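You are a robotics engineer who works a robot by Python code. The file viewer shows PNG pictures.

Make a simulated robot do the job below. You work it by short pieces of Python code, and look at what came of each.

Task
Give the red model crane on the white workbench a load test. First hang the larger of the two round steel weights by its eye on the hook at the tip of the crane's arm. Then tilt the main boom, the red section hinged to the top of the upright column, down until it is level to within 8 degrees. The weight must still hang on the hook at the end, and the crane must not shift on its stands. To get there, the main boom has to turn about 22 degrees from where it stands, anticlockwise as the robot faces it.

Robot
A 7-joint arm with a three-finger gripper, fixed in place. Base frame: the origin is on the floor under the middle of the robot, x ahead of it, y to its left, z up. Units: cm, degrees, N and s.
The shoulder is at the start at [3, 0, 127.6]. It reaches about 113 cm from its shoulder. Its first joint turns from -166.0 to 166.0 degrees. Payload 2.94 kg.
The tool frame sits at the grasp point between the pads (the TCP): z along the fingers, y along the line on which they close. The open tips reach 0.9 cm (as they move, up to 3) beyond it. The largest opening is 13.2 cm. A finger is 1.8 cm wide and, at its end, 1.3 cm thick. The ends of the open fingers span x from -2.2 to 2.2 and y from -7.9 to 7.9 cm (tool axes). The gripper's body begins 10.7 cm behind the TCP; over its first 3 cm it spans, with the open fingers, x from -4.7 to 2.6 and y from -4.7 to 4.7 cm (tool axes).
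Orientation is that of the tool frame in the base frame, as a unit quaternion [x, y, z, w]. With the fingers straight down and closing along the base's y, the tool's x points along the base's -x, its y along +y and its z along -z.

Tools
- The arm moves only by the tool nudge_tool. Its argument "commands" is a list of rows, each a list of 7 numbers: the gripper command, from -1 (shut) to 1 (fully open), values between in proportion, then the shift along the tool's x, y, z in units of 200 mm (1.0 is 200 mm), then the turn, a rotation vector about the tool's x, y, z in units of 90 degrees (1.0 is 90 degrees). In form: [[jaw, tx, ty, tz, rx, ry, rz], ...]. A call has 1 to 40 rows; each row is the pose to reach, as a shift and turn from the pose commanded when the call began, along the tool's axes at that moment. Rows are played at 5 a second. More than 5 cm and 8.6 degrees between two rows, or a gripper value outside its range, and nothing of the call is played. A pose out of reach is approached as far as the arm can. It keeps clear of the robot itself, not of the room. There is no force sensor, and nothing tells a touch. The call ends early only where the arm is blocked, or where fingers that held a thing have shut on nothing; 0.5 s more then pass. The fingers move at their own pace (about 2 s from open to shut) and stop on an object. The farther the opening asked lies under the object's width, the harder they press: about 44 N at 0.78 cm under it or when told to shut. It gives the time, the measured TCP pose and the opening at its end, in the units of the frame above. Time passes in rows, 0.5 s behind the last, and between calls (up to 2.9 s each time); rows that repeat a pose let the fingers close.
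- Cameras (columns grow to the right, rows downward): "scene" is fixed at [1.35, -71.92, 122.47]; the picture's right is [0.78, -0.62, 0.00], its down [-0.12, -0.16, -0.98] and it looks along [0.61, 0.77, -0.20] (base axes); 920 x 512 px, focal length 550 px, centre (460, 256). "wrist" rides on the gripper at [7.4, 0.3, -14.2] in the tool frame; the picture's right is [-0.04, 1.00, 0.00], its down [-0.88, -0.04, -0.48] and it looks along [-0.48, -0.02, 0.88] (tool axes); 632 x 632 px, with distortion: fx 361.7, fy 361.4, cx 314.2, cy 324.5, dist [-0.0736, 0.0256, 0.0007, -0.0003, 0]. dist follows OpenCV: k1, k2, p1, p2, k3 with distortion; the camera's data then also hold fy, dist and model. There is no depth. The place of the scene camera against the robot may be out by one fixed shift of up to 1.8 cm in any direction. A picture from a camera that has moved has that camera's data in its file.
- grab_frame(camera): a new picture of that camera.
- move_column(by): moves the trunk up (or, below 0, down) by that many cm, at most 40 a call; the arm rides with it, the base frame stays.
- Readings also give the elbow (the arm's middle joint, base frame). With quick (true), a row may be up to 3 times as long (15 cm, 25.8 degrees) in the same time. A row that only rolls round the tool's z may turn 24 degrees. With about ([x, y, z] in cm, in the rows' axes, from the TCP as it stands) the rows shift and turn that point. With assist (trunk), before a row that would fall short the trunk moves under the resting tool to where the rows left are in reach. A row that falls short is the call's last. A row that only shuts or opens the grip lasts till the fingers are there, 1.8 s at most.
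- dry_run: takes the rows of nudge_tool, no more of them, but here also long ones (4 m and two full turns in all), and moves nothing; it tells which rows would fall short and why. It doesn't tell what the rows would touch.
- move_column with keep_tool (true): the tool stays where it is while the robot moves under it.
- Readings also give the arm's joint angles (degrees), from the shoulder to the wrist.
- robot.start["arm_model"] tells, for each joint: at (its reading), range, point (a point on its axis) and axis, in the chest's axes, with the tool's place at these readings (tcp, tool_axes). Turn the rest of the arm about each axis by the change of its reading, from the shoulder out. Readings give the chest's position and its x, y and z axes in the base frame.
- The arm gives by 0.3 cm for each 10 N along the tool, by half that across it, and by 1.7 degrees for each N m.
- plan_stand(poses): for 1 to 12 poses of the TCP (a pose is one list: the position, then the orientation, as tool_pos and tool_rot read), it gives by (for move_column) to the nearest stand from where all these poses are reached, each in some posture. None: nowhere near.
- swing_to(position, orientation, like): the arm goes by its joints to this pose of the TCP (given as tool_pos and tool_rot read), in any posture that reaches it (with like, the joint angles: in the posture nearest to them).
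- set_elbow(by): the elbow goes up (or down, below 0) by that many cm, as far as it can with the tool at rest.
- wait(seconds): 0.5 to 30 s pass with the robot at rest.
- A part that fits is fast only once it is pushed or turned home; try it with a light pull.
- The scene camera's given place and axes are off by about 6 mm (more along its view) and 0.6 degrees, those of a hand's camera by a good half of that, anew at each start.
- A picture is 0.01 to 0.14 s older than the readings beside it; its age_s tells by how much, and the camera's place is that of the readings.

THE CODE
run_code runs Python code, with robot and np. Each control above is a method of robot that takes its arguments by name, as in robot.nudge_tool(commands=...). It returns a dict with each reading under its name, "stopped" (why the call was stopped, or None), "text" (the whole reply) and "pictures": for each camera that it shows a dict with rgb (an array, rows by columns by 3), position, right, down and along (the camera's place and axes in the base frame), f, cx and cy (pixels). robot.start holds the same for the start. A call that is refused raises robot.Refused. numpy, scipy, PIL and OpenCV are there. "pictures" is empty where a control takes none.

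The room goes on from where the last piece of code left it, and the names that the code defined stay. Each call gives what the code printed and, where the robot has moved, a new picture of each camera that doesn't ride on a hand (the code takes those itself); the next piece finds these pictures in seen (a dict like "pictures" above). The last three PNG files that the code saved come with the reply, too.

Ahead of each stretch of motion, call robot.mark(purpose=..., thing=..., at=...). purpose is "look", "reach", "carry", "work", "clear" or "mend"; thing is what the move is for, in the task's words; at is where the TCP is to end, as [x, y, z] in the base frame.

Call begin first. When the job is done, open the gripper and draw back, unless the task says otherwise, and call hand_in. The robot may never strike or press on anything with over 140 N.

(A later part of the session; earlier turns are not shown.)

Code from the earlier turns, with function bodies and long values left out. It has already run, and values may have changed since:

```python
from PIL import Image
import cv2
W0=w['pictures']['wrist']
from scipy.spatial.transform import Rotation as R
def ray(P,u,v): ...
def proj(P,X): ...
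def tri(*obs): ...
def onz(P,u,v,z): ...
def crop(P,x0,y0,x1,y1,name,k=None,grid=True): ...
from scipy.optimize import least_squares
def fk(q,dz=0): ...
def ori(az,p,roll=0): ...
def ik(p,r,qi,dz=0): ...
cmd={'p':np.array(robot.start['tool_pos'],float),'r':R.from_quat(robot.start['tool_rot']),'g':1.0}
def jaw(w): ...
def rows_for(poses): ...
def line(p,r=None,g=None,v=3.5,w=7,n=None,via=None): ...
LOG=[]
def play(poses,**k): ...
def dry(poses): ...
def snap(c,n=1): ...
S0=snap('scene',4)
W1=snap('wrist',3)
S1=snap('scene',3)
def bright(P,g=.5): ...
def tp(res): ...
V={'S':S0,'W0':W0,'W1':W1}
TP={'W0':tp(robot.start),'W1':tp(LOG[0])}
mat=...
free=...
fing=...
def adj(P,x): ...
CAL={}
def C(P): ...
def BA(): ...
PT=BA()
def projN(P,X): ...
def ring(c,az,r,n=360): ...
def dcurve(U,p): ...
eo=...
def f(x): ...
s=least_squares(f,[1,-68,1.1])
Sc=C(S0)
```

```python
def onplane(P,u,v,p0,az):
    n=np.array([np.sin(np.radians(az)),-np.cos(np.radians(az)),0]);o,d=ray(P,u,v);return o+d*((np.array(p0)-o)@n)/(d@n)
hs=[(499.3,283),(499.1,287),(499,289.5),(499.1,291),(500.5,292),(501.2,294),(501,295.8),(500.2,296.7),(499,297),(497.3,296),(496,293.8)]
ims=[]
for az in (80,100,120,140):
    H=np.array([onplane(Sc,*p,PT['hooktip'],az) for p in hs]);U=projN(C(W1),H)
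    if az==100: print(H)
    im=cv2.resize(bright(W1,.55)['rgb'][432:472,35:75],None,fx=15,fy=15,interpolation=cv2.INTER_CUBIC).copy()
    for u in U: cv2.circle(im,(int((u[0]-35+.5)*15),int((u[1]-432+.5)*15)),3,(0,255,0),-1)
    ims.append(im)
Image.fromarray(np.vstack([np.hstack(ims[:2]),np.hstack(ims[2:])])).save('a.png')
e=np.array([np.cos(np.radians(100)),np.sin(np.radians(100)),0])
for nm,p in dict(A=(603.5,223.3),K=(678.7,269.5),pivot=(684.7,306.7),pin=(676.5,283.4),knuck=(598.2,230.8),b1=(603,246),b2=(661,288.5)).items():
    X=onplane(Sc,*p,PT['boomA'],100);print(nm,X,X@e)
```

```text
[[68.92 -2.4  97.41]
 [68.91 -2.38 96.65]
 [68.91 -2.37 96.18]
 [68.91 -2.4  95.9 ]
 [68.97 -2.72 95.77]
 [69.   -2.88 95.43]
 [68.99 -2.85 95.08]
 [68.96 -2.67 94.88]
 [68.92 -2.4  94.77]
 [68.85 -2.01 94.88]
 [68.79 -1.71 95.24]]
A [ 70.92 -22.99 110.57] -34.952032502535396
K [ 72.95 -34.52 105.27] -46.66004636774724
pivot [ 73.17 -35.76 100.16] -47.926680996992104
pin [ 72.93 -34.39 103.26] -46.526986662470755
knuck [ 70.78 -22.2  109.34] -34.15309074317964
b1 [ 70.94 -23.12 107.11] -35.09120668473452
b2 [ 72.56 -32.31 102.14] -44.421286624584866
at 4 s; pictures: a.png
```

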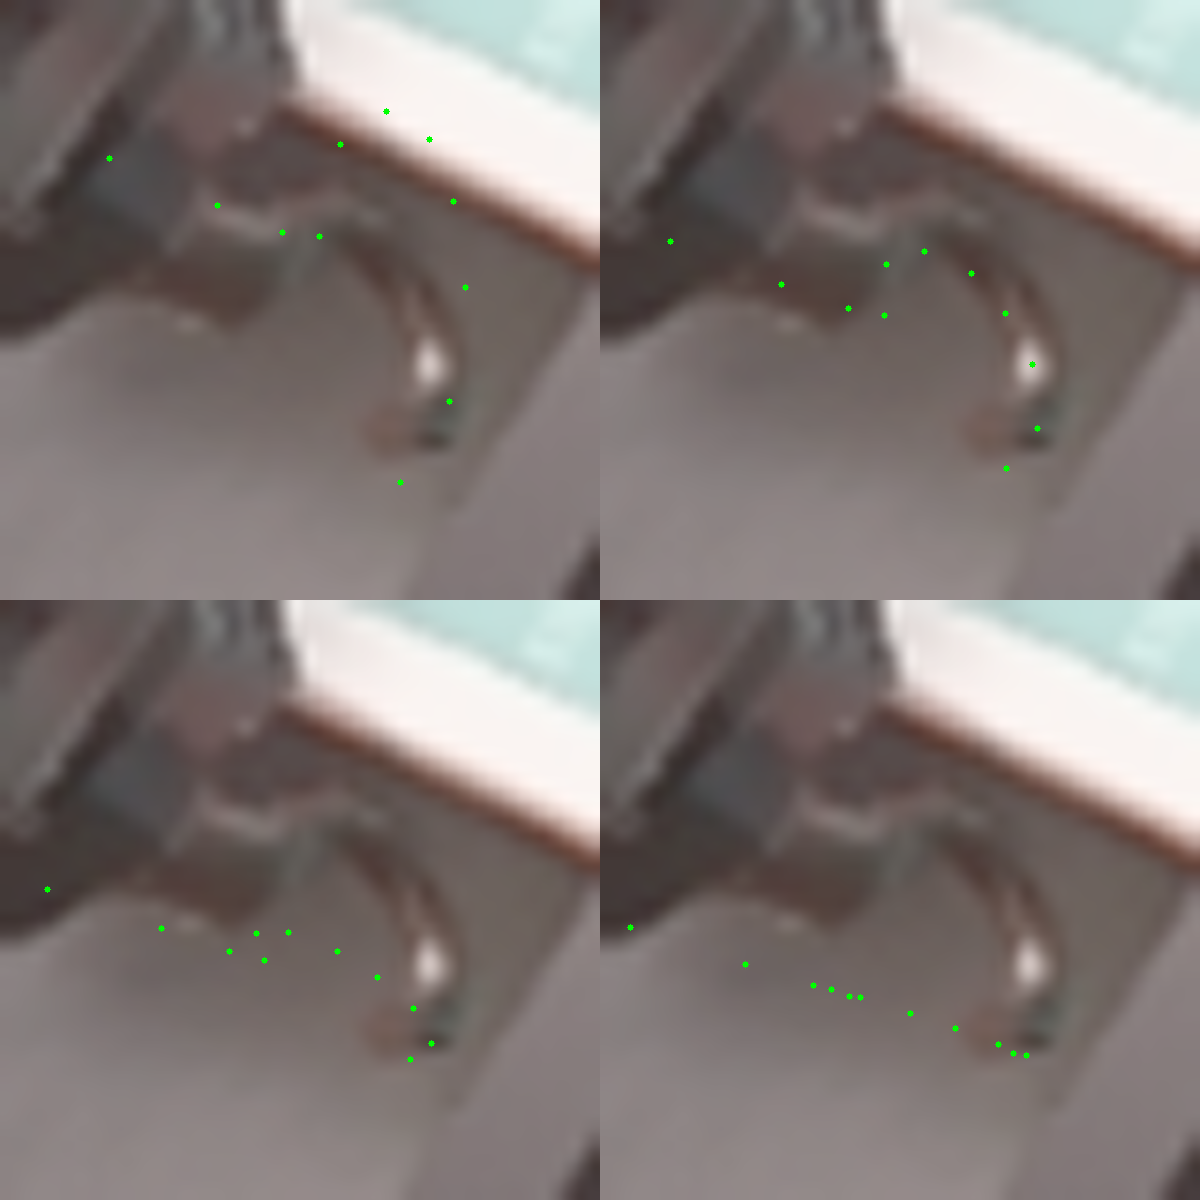

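```python
Rg=ori(-118,30);zt=Rg.apply([0,0,1])
G=np.array([44.18,-14.31,75.05+2.7])-2.1*zt
pre=G-3.5*zt+[0,0,1.5]
path=line(pre,Rg,jaw(6),v=4,via=[pre-6*zt+[0,0,5]])
print(pre,len(path));t=robot.dry_run(commands=rows_for(path+[(G,Rg,jaw(6))]))['text'];print(t)
if t.startswith('every'):
    robot.mark(purpose='reach',thing='larger steel weight',at=[float(x) for x in G])
    r2=play(path);W2=snap('wrist',3);S2=snap('scene',3)
    crop(W2,0,0,632,632,'a.png',2);crop(S2,370,390,490,500,'b.png',10)
    print(proj(C(W2),PT['wtop']),{k:proj(C(W2),PT[k]) for k in PT})
```

```text
[ 46.46 -10.03  82.05] 11
every row is in reach
clock: 7.1
tool_pos: [46.25, -10.15, 82.25]
tool_rot: [-0.446, 0.742, -0.259, -0.428]
grip_width: 6.2
joint angles: [-10.8, 59.6, 28.4, 79.8, -46.9, 67.8, -9.9]
elbow: [43.94, 7.69, 135.97]
joints allow a turn about the tool's z of: [190.0, -160.0]
trunk travel left (down, up): [-33.9, 20.1]
chest position: [0.74, 0.11, 127.5]
chest axes: [[1.0, 0.0, -0.0057], [0.0, 1.0, -0.0017], [0.0057, 0.0017, 1.0]]
stopped None err [-0.21 -0.12  0.2 ] [-0.11 -0.11  0.1 ]
[317.26 290.99] {'matc': array([ 253.41, 1065.55]), 'matc2': array([415.62, 175.47]), 'a': array([308.19, 604.04]), 'b': array([229.79, 540.52]), 'c': array([-29.33, 683.82]), 'd': array([209.68, 314.97]), 'e': array([221.28, 378.11]), 'f': array([238.94, 389.16]), 'g': array([371.85, 240.95]), 'h': array([364.7 , 201.06]), 'i': array([196.43, 900.88]), 'ball': array([160.74, 238.61]), 'wtop': array([317.26, 290.99]), 'ball2': array([355.65, 216.41]), 'spot': array([ 46.02, 539.05]), 'boomA': array([8369.88, 4191.13]), 'boomB': array([6687.55, 2729.33]), 'hooktip': array([ 8470.17, -4183.48])}
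at 7 s; pictures: scene, a.png, b.png
```

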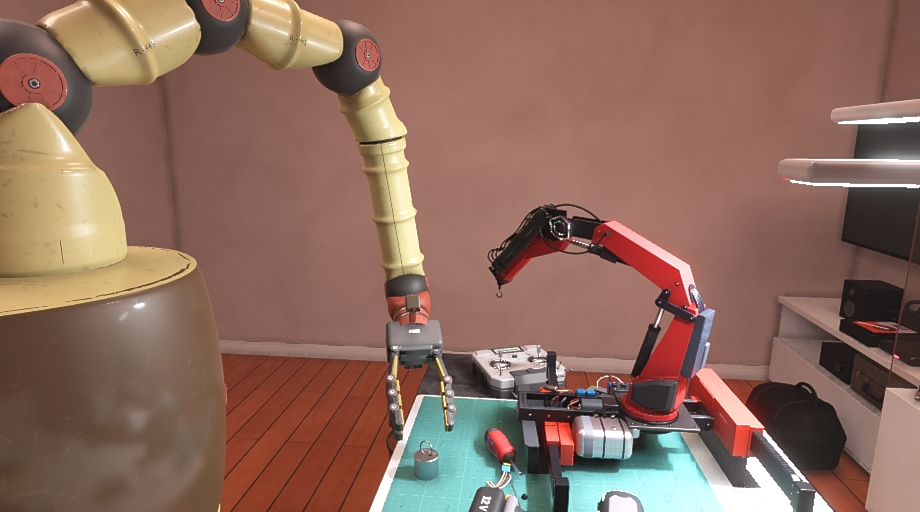

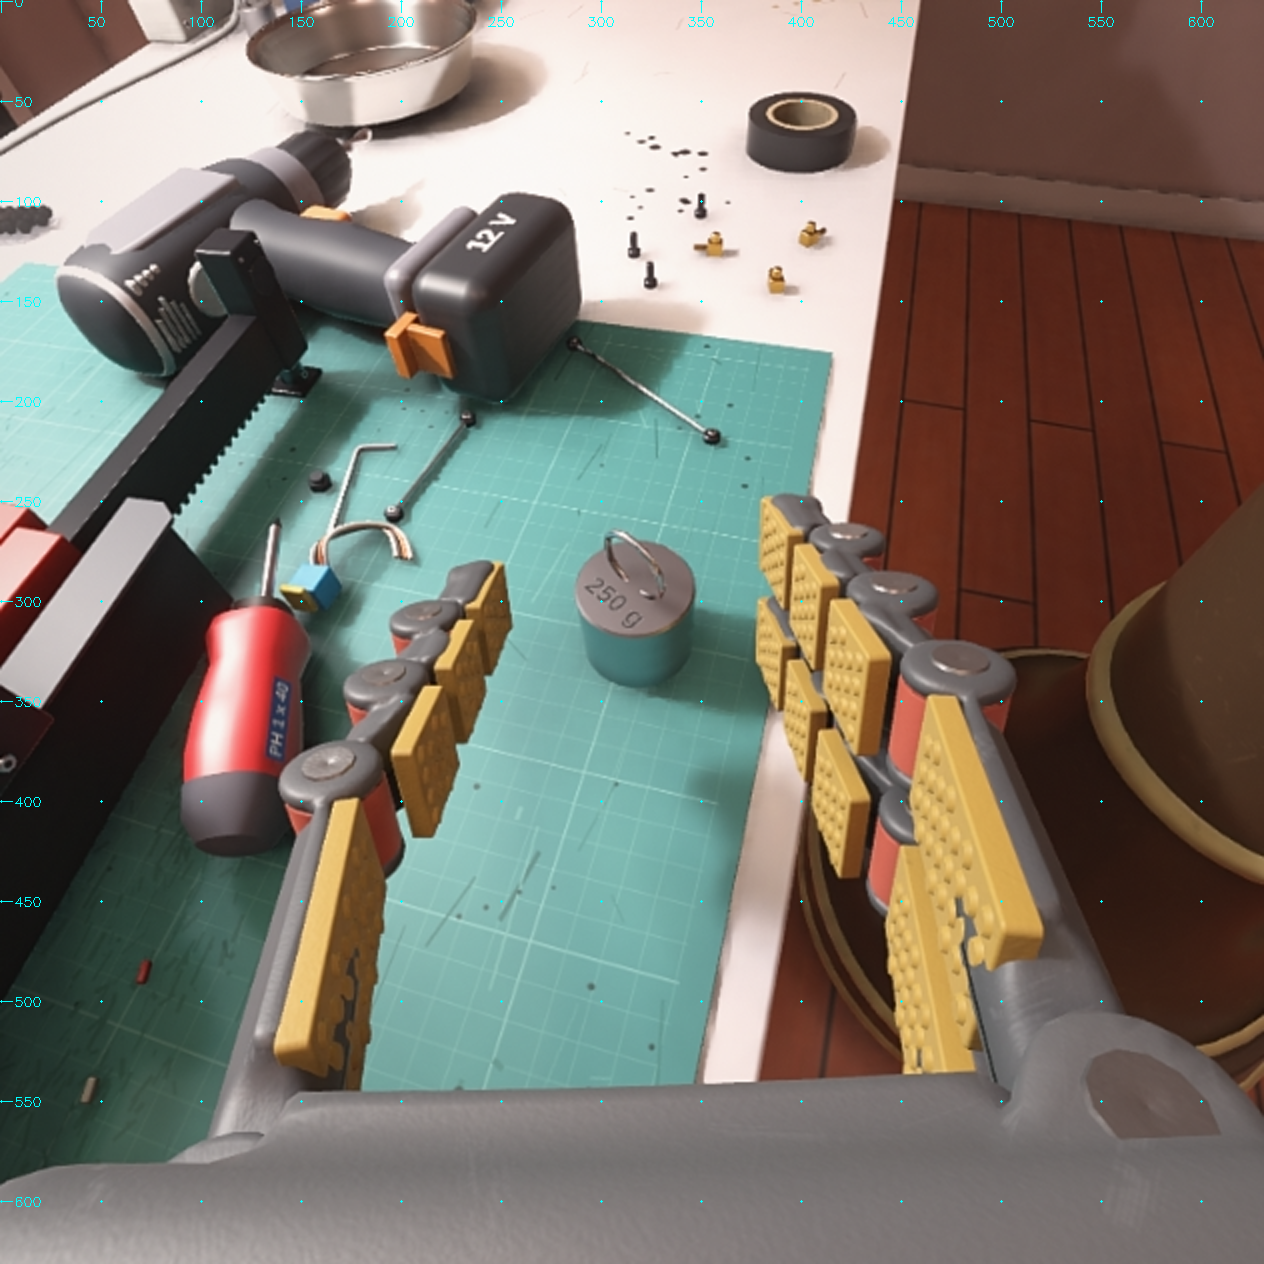

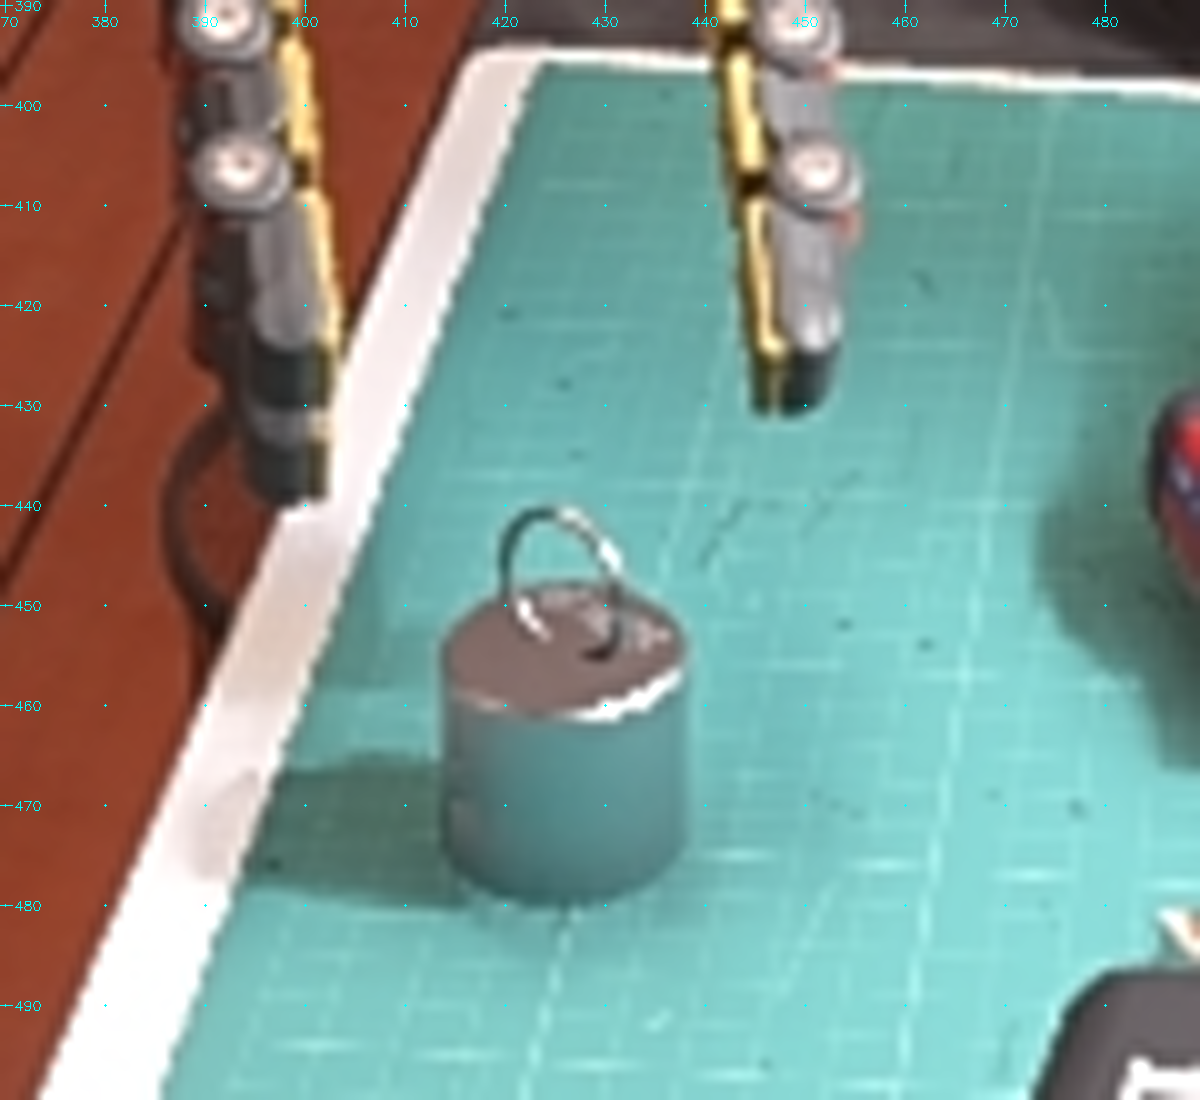

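```python
V['W2']=W2;TP['W2']=tp(r2)
for k,uv in dict(matc2=(415.7,175.8),g=(372.3,242.7),h=(364.8,202.3),f=(237.8,392.8),b=(229.3,544.2)).items(): mat[k]['W2']=uv
for k,uv in dict(ball=(159.3,240.2),ball2=(355.5,217.8),wtop=(317.5,293.2),spot=(44.3,544.7)).items(): free[k]['W2']=uv
PT=BA()
Sc=C(S2);p2,R2=TP['W2']
for nm,a,b in [('thumb top',(445.3,424.5),(251.5,281.5)),('upper top',(404.3,423),(380.3,248)),('lower bot',(402.7,439),(377.8,329))]:
    X=tri((Sc,*a),(C(W2),*b));print(nm,R2.inv().apply(X[0]-p2),X[1])
crop(W2,280,255,360,350,'a.png')
```

```text
scene [ 1.85  0.46 -0.24  0.06  0.5  -0.49] wrist [-0.06 -0.16  0.33 -0.4  -0.16  0.51] zm,zt8,zt13,dy [75.12  2.61  0.7   0.04] [0.08 0.15 0.11 0.04] rms 0.5036835040539898 2.3595539866591935
ball [ 51.5 -27.   75.4] [0.04 0.1  0.09]
wtop [ 44.29 -14.11  78.09] [0.04 0.09 0.1 ]
ball2 [ 37.07 -20.82  75.31] [0.09 0.15 0.17]
spot [63.01 -9.53 75.38] [0.07 0.06 0.11]
boomA [ 70.77 -22.93 110.83] [0.17 0.19 0.19]
boomB [ 74.25 -22.47 110.79] [0.16 0.17 0.17]
hooktip [68.83 -1.84 95.51] [0.15 0.13 0.22]
thumb top [ 0.82 -3.26  2.69] [0.01, 0.01]
upper top [2.19 2.92 2.69] [0.08, 0.08]
lower bot [-2.16  2.96  2.66] [0.04, 0.04]
at 7 s; pictures: a.png
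```

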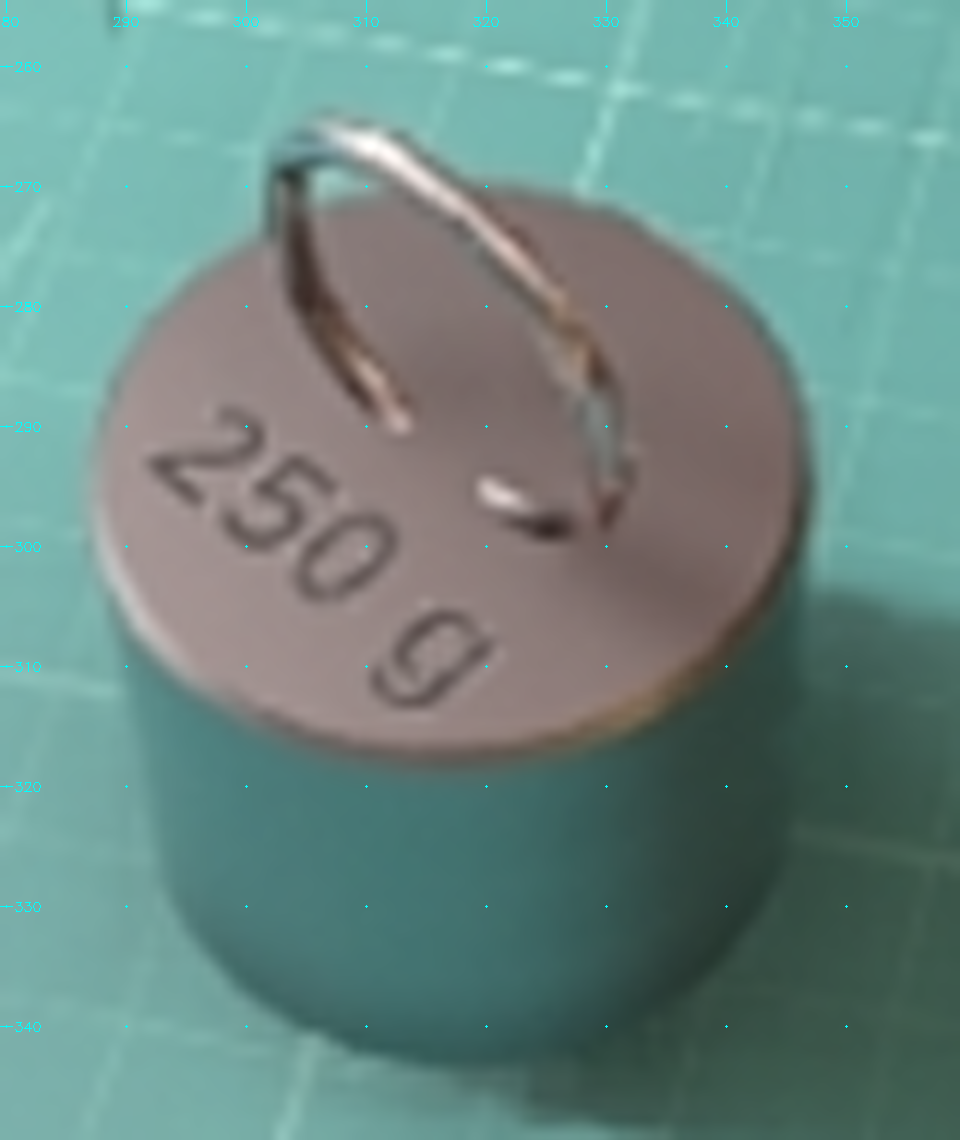

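```python
err=p2-cmd['p']
G=np.array([44.29,-14.11,75.12+2.68])-1.9*zt+.12*Rg.apply([0,1,0])
path=line(G-err,Rg,jaw(5.4),n=6)
path+=[(G-err,Rg,jaw(2.7))]*2
robot.mark(purpose='reach',thing='larger steel weight',at=[float(x) for x in G])
r3=play(path);W3=snap('wrist',3);S3=snap('scene',3)
print(G)
crop(W3,230,215,400,385,'a.png');crop(S3,380,410,480,500,'b.png',10)
```

```text
clock: 10.0
tool_pos: [44.9, -12.67, 78.63]
tool_rot: [-0.445, 0.743, -0.256, -0.429]
grip_width: 3.44
joint angles: [-8.4, 63.1, 29.6, 77.8, -49.7, 65.7, -8.1]
elbow: [44.32, 6.07, 132.23]
joints allow a turn about the tool's z of: [180.0, -160.0]
trunk travel left (down, up): [-33.9, 20.1]
chest position: [0.69, 0.08, 127.5]
chest axes: [[1.0, 0.0, -0.0053], [0.0, 1.0, -0.0014], [0.0053, 0.0014, 1.0]]
stopped None err [-0.26 -0.19  0.08] [ 0.08  0.05 -0.21]
[ 44.96 -12.6   78.75]
at 10 s; pictures: scene, a.png, b.png
```

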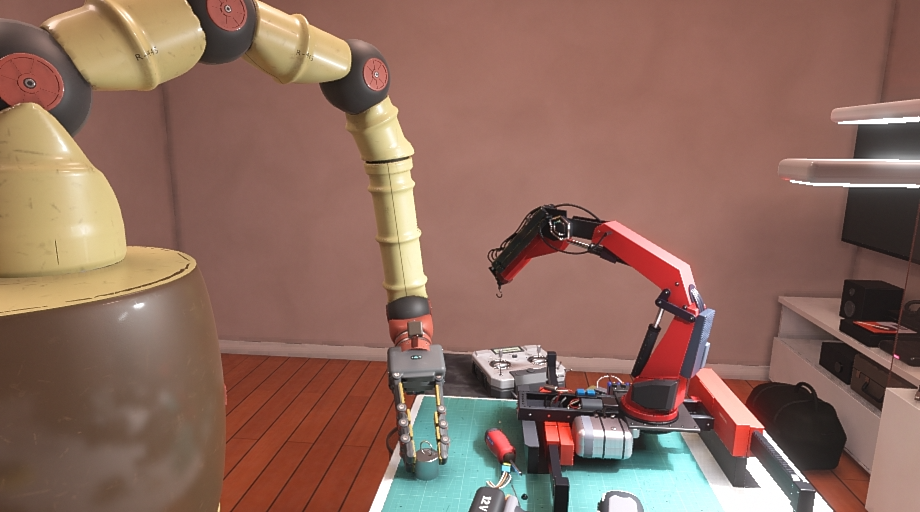

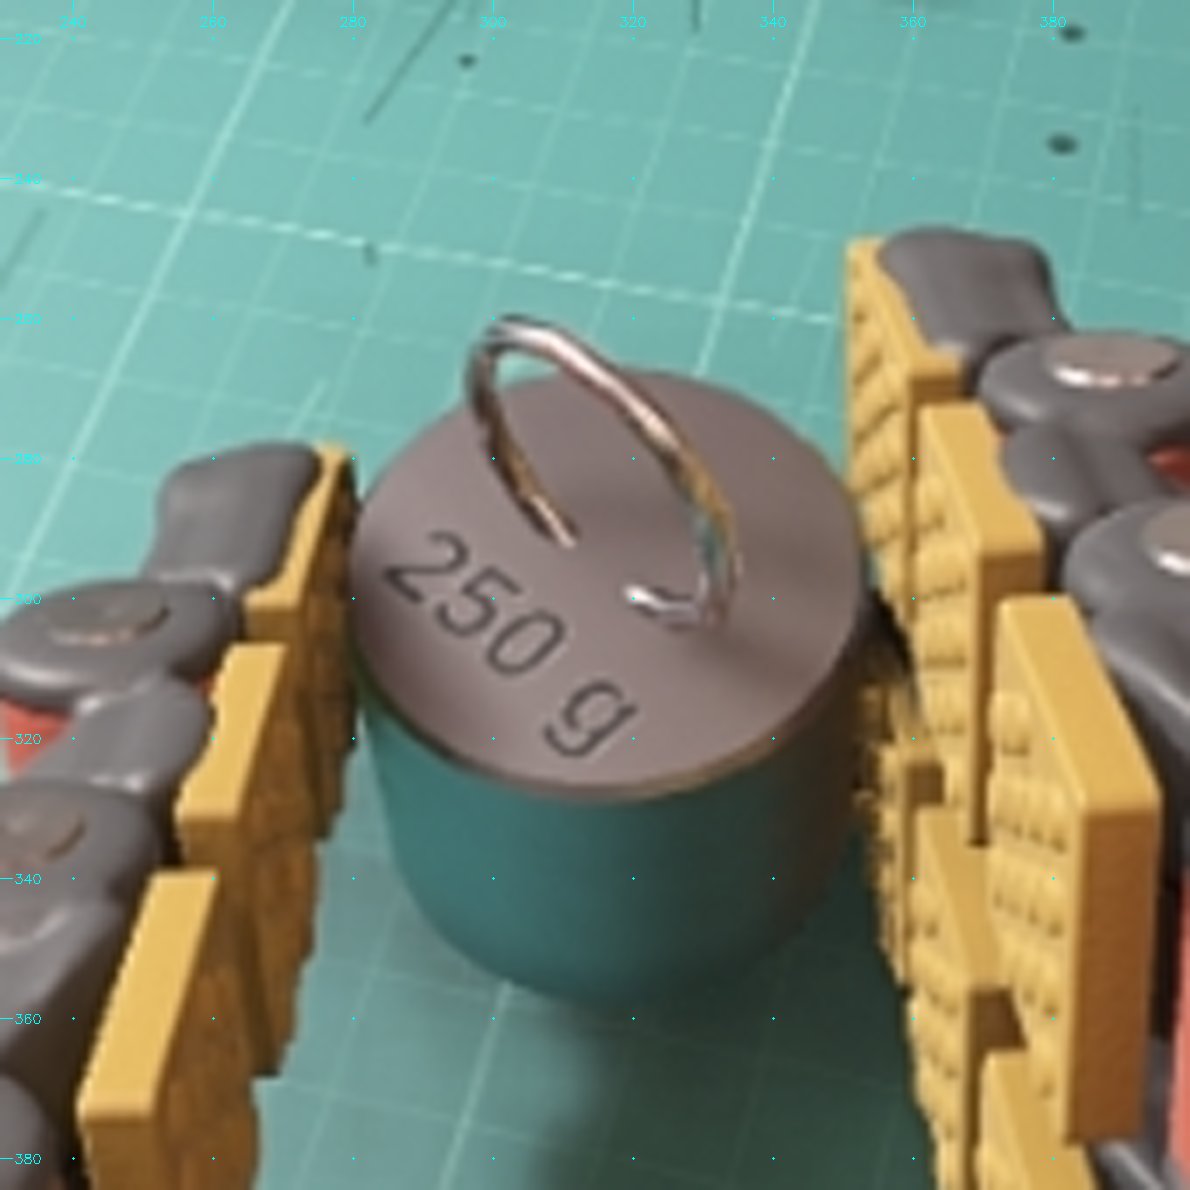

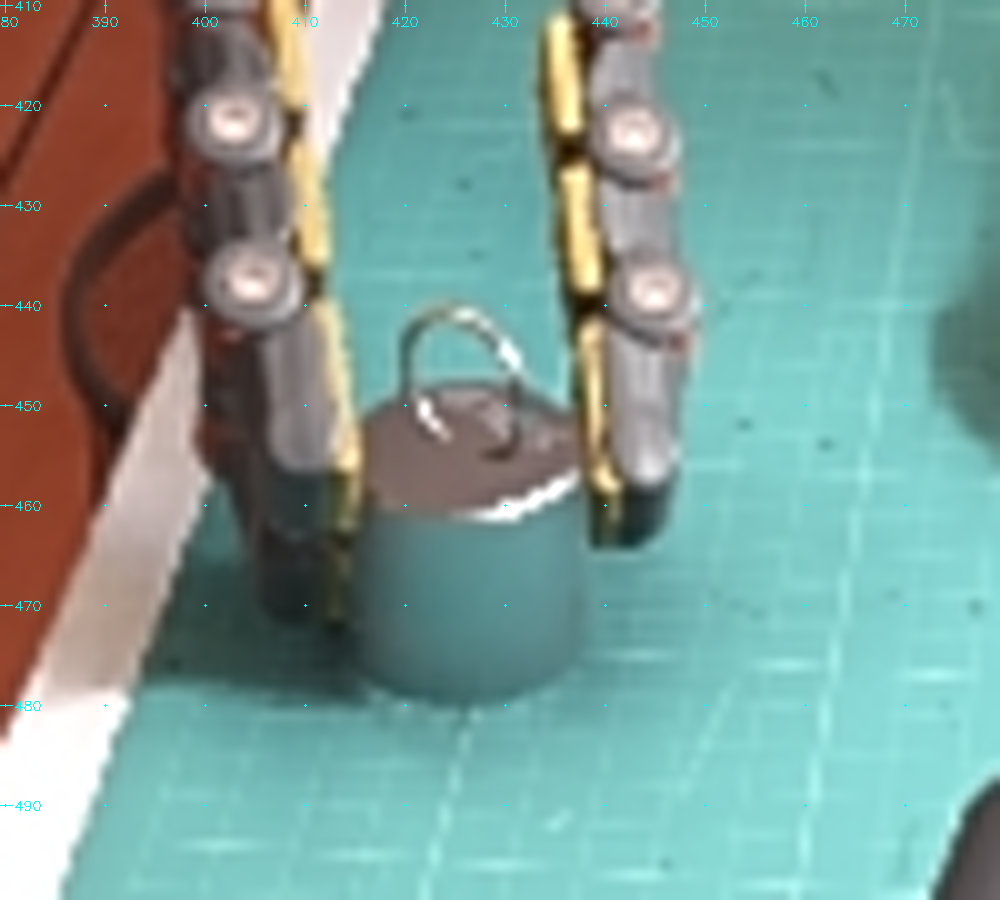

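```python
p3,R3=tp(r3)
eyeW=[(298,270),(299.5,264),(303,261.7),(310,264.7),(320,272.7),(328,282),(332,292),(332.3,298),(329,302.3),(321,299.5),(310,290.5),(303,282)]
def fiteye(obs,c0,az0):
    def f(x): return [dcurve(projN(C(P),ring(x[:3],x[3],x[4])),np.array(p)) for P,ps in obs for p in ps]
    s=least_squares(f,np.r_[c0,az0,1.08]);print('eye',s.x,np.abs(s.fun).max());return s.x
x=fiteye([(W3,eyeW),(S3,eo[0][1])],PT['wtop']+[0,0,1.08],-75)
eyeC=R3.inv().apply(x[:3]-p3);eyeTop=R3.inv().apply(x[:3]+[0,0,x[4]]-p3);eyeaz=x[3];print(eyeC,eyeTop)
H=np.array([onplane(C(S0),*p,PT['hooktip'],100) for p in hs]);print(H[[2,3,8,10]])
azh=-118+(10-eyeaz);print('azh',azh)
Rh=ori(azh,30)
tgt=H[3]+3.0*e
Pp=tgt-Rh.apply(eyeTop)
path=line(Pp-err,Rh,v=3.5,w=7,via=[cmd['p']+[0,0,12],Pp+[-10,3,0]])
print(Pp,len(path));t=robot.dry_run(commands=rows_for(path))['text'];print(t)
print(np.array([p for p,_,_ in path]))
if t.startswith('every') and -45<azh<-25:
    robot.mark(purpose='carry',thing='larger steel weight',at=[float(v) for v in Pp])
    r4=play(path);W4=snap('wrist',3);S4=snap('scene',3)
    crop(bright(W4,.7),0,0,632,632,'a.png',2);crop(bright(W4,.7),260,190,420,350,'b.png');crop(S4,450,265,530,340,'c.png')
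```

```text
eye [ 44.26 -14.15  79.19 -74.76   1.08] 0.6238883336308171
[ 1.29 -0.13  1.11] [ 2.23 -0.13  0.57]
[[68.92 -2.35 96.3 ]
 [68.93 -2.38 96.02]
 [68.93 -2.39 94.89]
 [68.81 -1.7  95.36]]
azh -33.241227266411315
[66.99  1.34 94.38] 19
every row is in reach
[[ 45.17 -12.48  78.83]
 [ 45.2  -12.43  79.62]
 [ 45.32 -12.27  80.84]
 [ 45.62 -11.86  82.4 ]
 [ 46.18 -11.12  84.13]
 [ 47.05 -10.04  85.88]
 [ 48.22  -8.66  87.54]
 [ 49.66  -7.08  89.02]
 [ 51.33  -5.39  90.3 ]
 [ 53.17  -3.71  91.38]
 [ 55.15  -2.11  92.26]
 [ 57.22  -0.7   92.96]
 [ 59.33   0.44  93.48]
 [ 61.39   1.25  93.84]
 [ 63.29   1.69  94.05]
 [ 64.92   1.8   94.15]
 [ 66.16   1.69  94.18]
 [ 66.93   1.54  94.18]
 [ 67.2    1.47  94.18]]
clock: 14.1
tool_pos: [66.92, 1.29, 94.2]
tool_rot: [0.831, -0.248, 0.477, 0.144]
grip_width: 3.44
joint angles: [-17.5, 34.9, 38.9, 97.0, -124.3, 54.4, -8.8]
elbow: [36.95, 10.7, 147.96]
joints allow a turn about the tool's z of: [190.0, -160.0]
trunk travel left (down, up): [-33.9, 20.1]
chest position: [0.69, 0.14, 127.49]
chest axes: [[1.0, 0.0, -0.0053], [0.0, 1.0, -0.0019], [0.0053, 0.0019, 1.0]]
stopped None err [-0.28 -0.18  0.02] [ 0.    0.29 -0.08]
at 14 s; pictures: scene, a.png, b.png, c.png
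```

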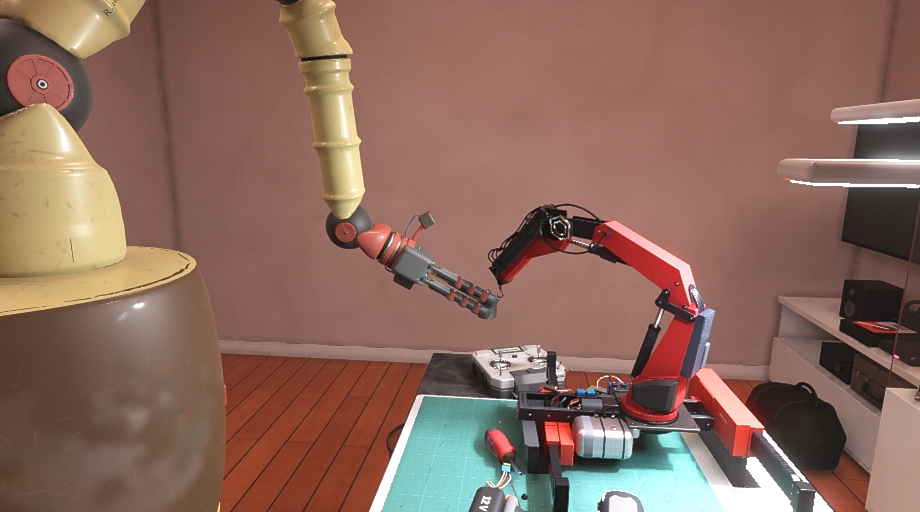

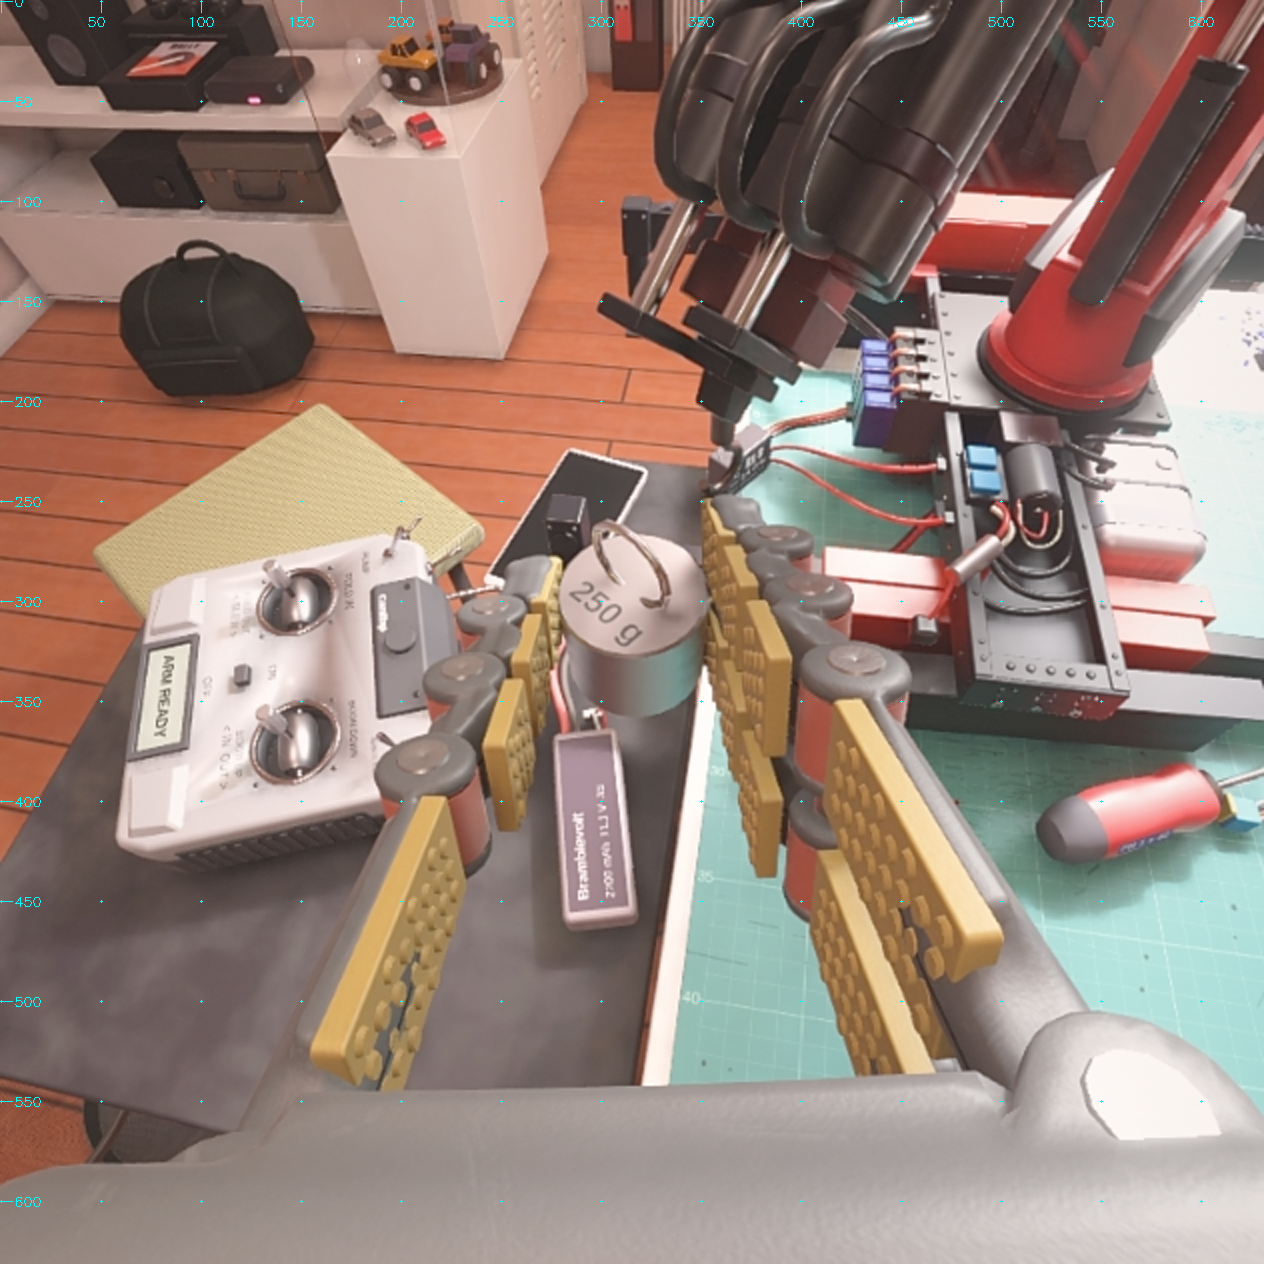

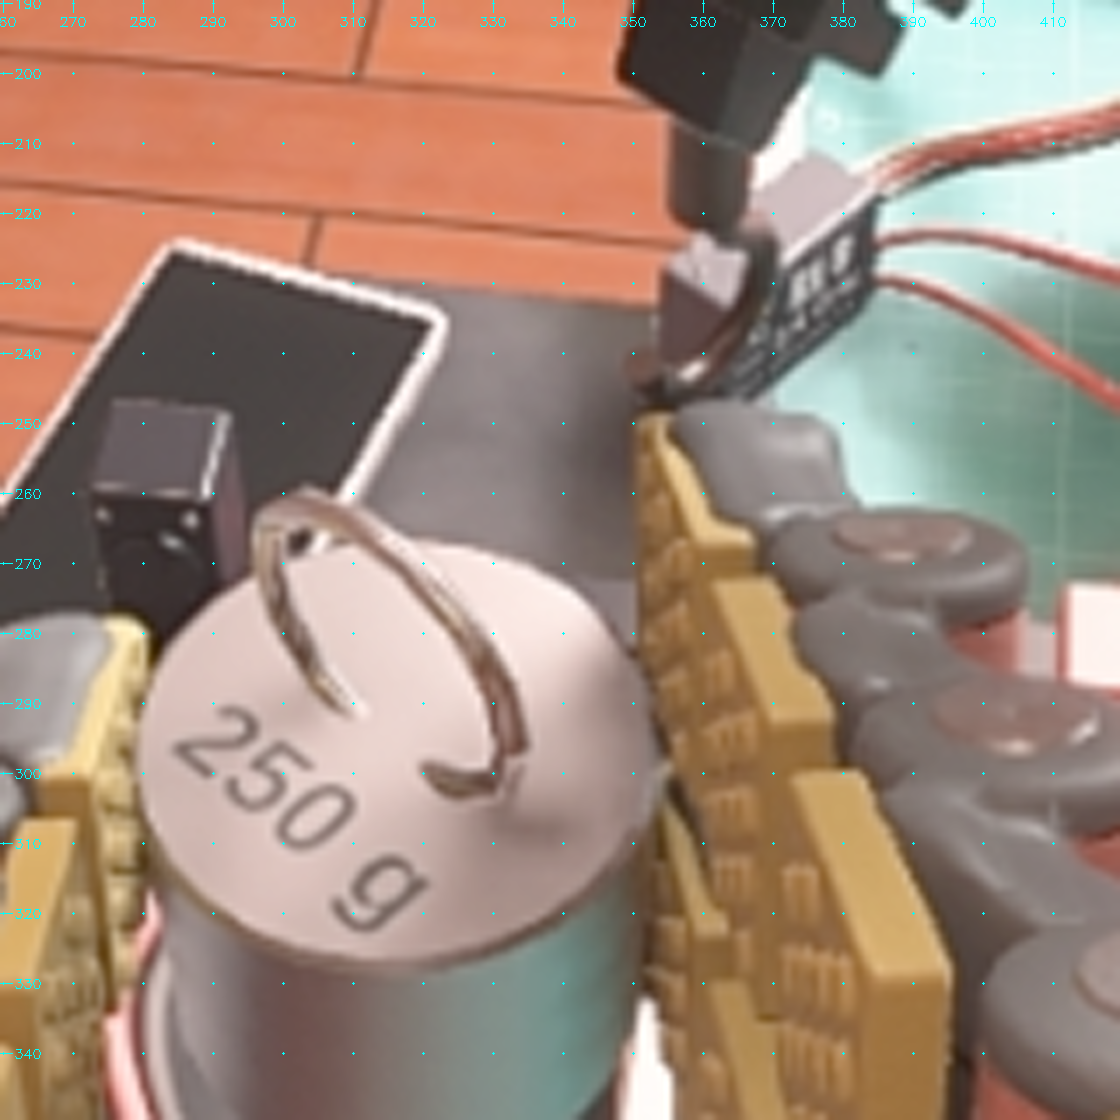

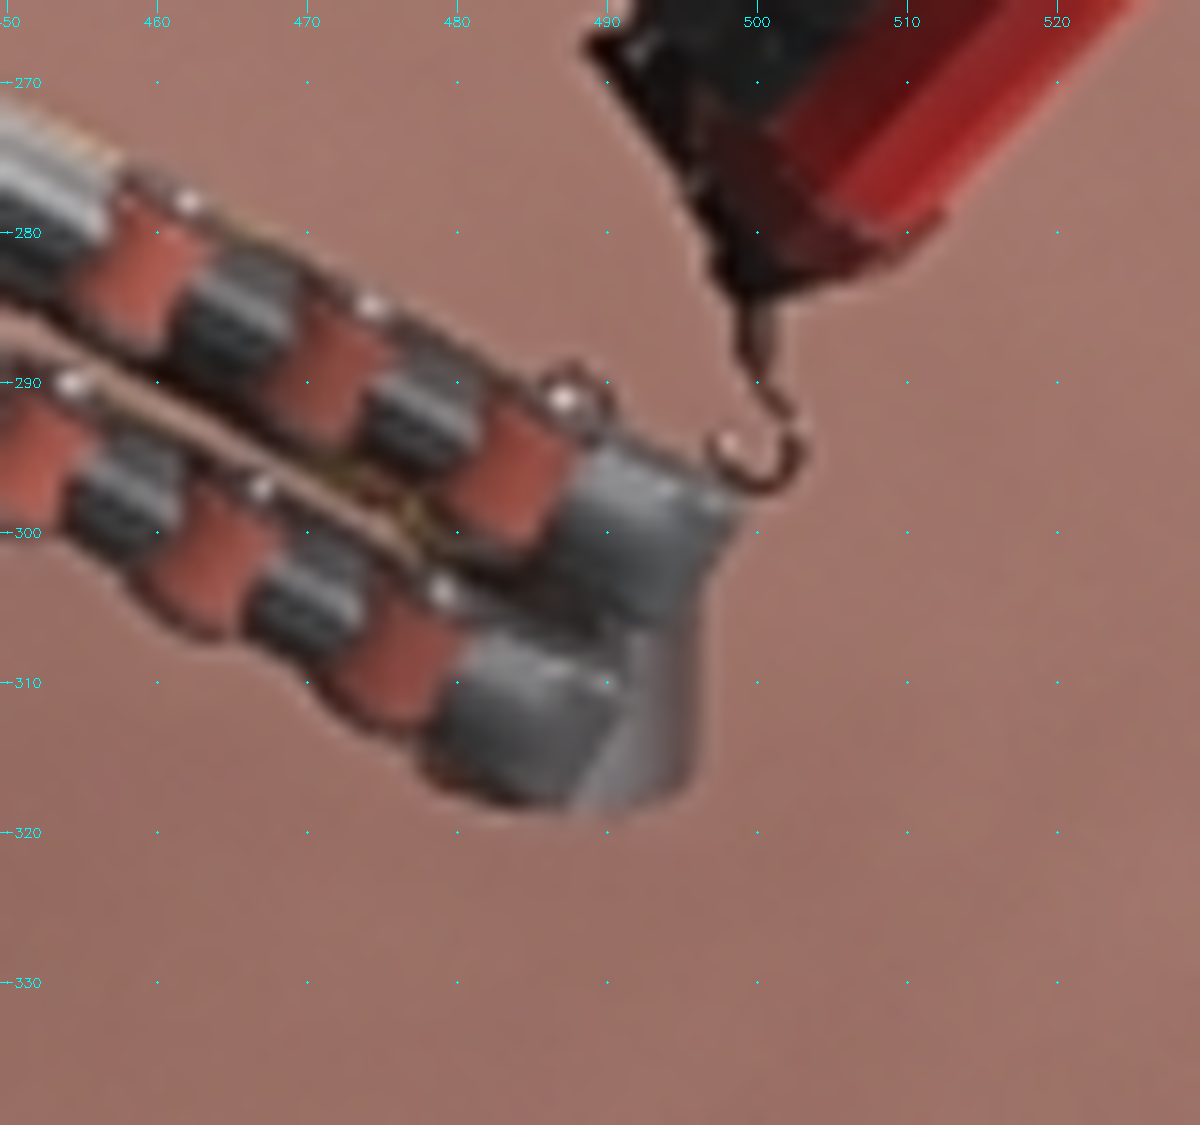

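```python
W4=snap('wrist',4);S4=snap('scene',4);p4,R4=tp(r4)
def over(P,box,curves,name,g=.7,k=None):
    x0,y0,x1,y1=box;k=k or int(1200/max(x1-x0,y1-y0))
    crop(bright(P,g),*box,name,k);im=np.array(Image.open(name)).copy()
    for X,col in curves:
        for u in projN(C(P),X): cv2.circle(im,(int((u[0]-x0+.5)*k),int((u[1]-y0+.5)*k)),2,col,-1)
    Image.fromarray(im).save(name)
ringT=R3.inv().apply(ring(x[:3],eyeaz,1.08,37)-p3)
over(W4,(285,195,395,310),[(H,(0,255,0)),(p4+R4.apply(ringT),(0,0,255))],'a.png',.55)
over(S4,(478,278,512,306),[(H,(0,255,0)),(p4+R4.apply(ringT),(0,0,255))],'b.png',.9)
crop(bright(W4,1.3),55,255,245,445,'c.png')
print(p4+R4.apply(eyeTop))
```

```text
[68.34  0.52 95.84]
at 14 s; pictures: a.png, b.png, c.png
```

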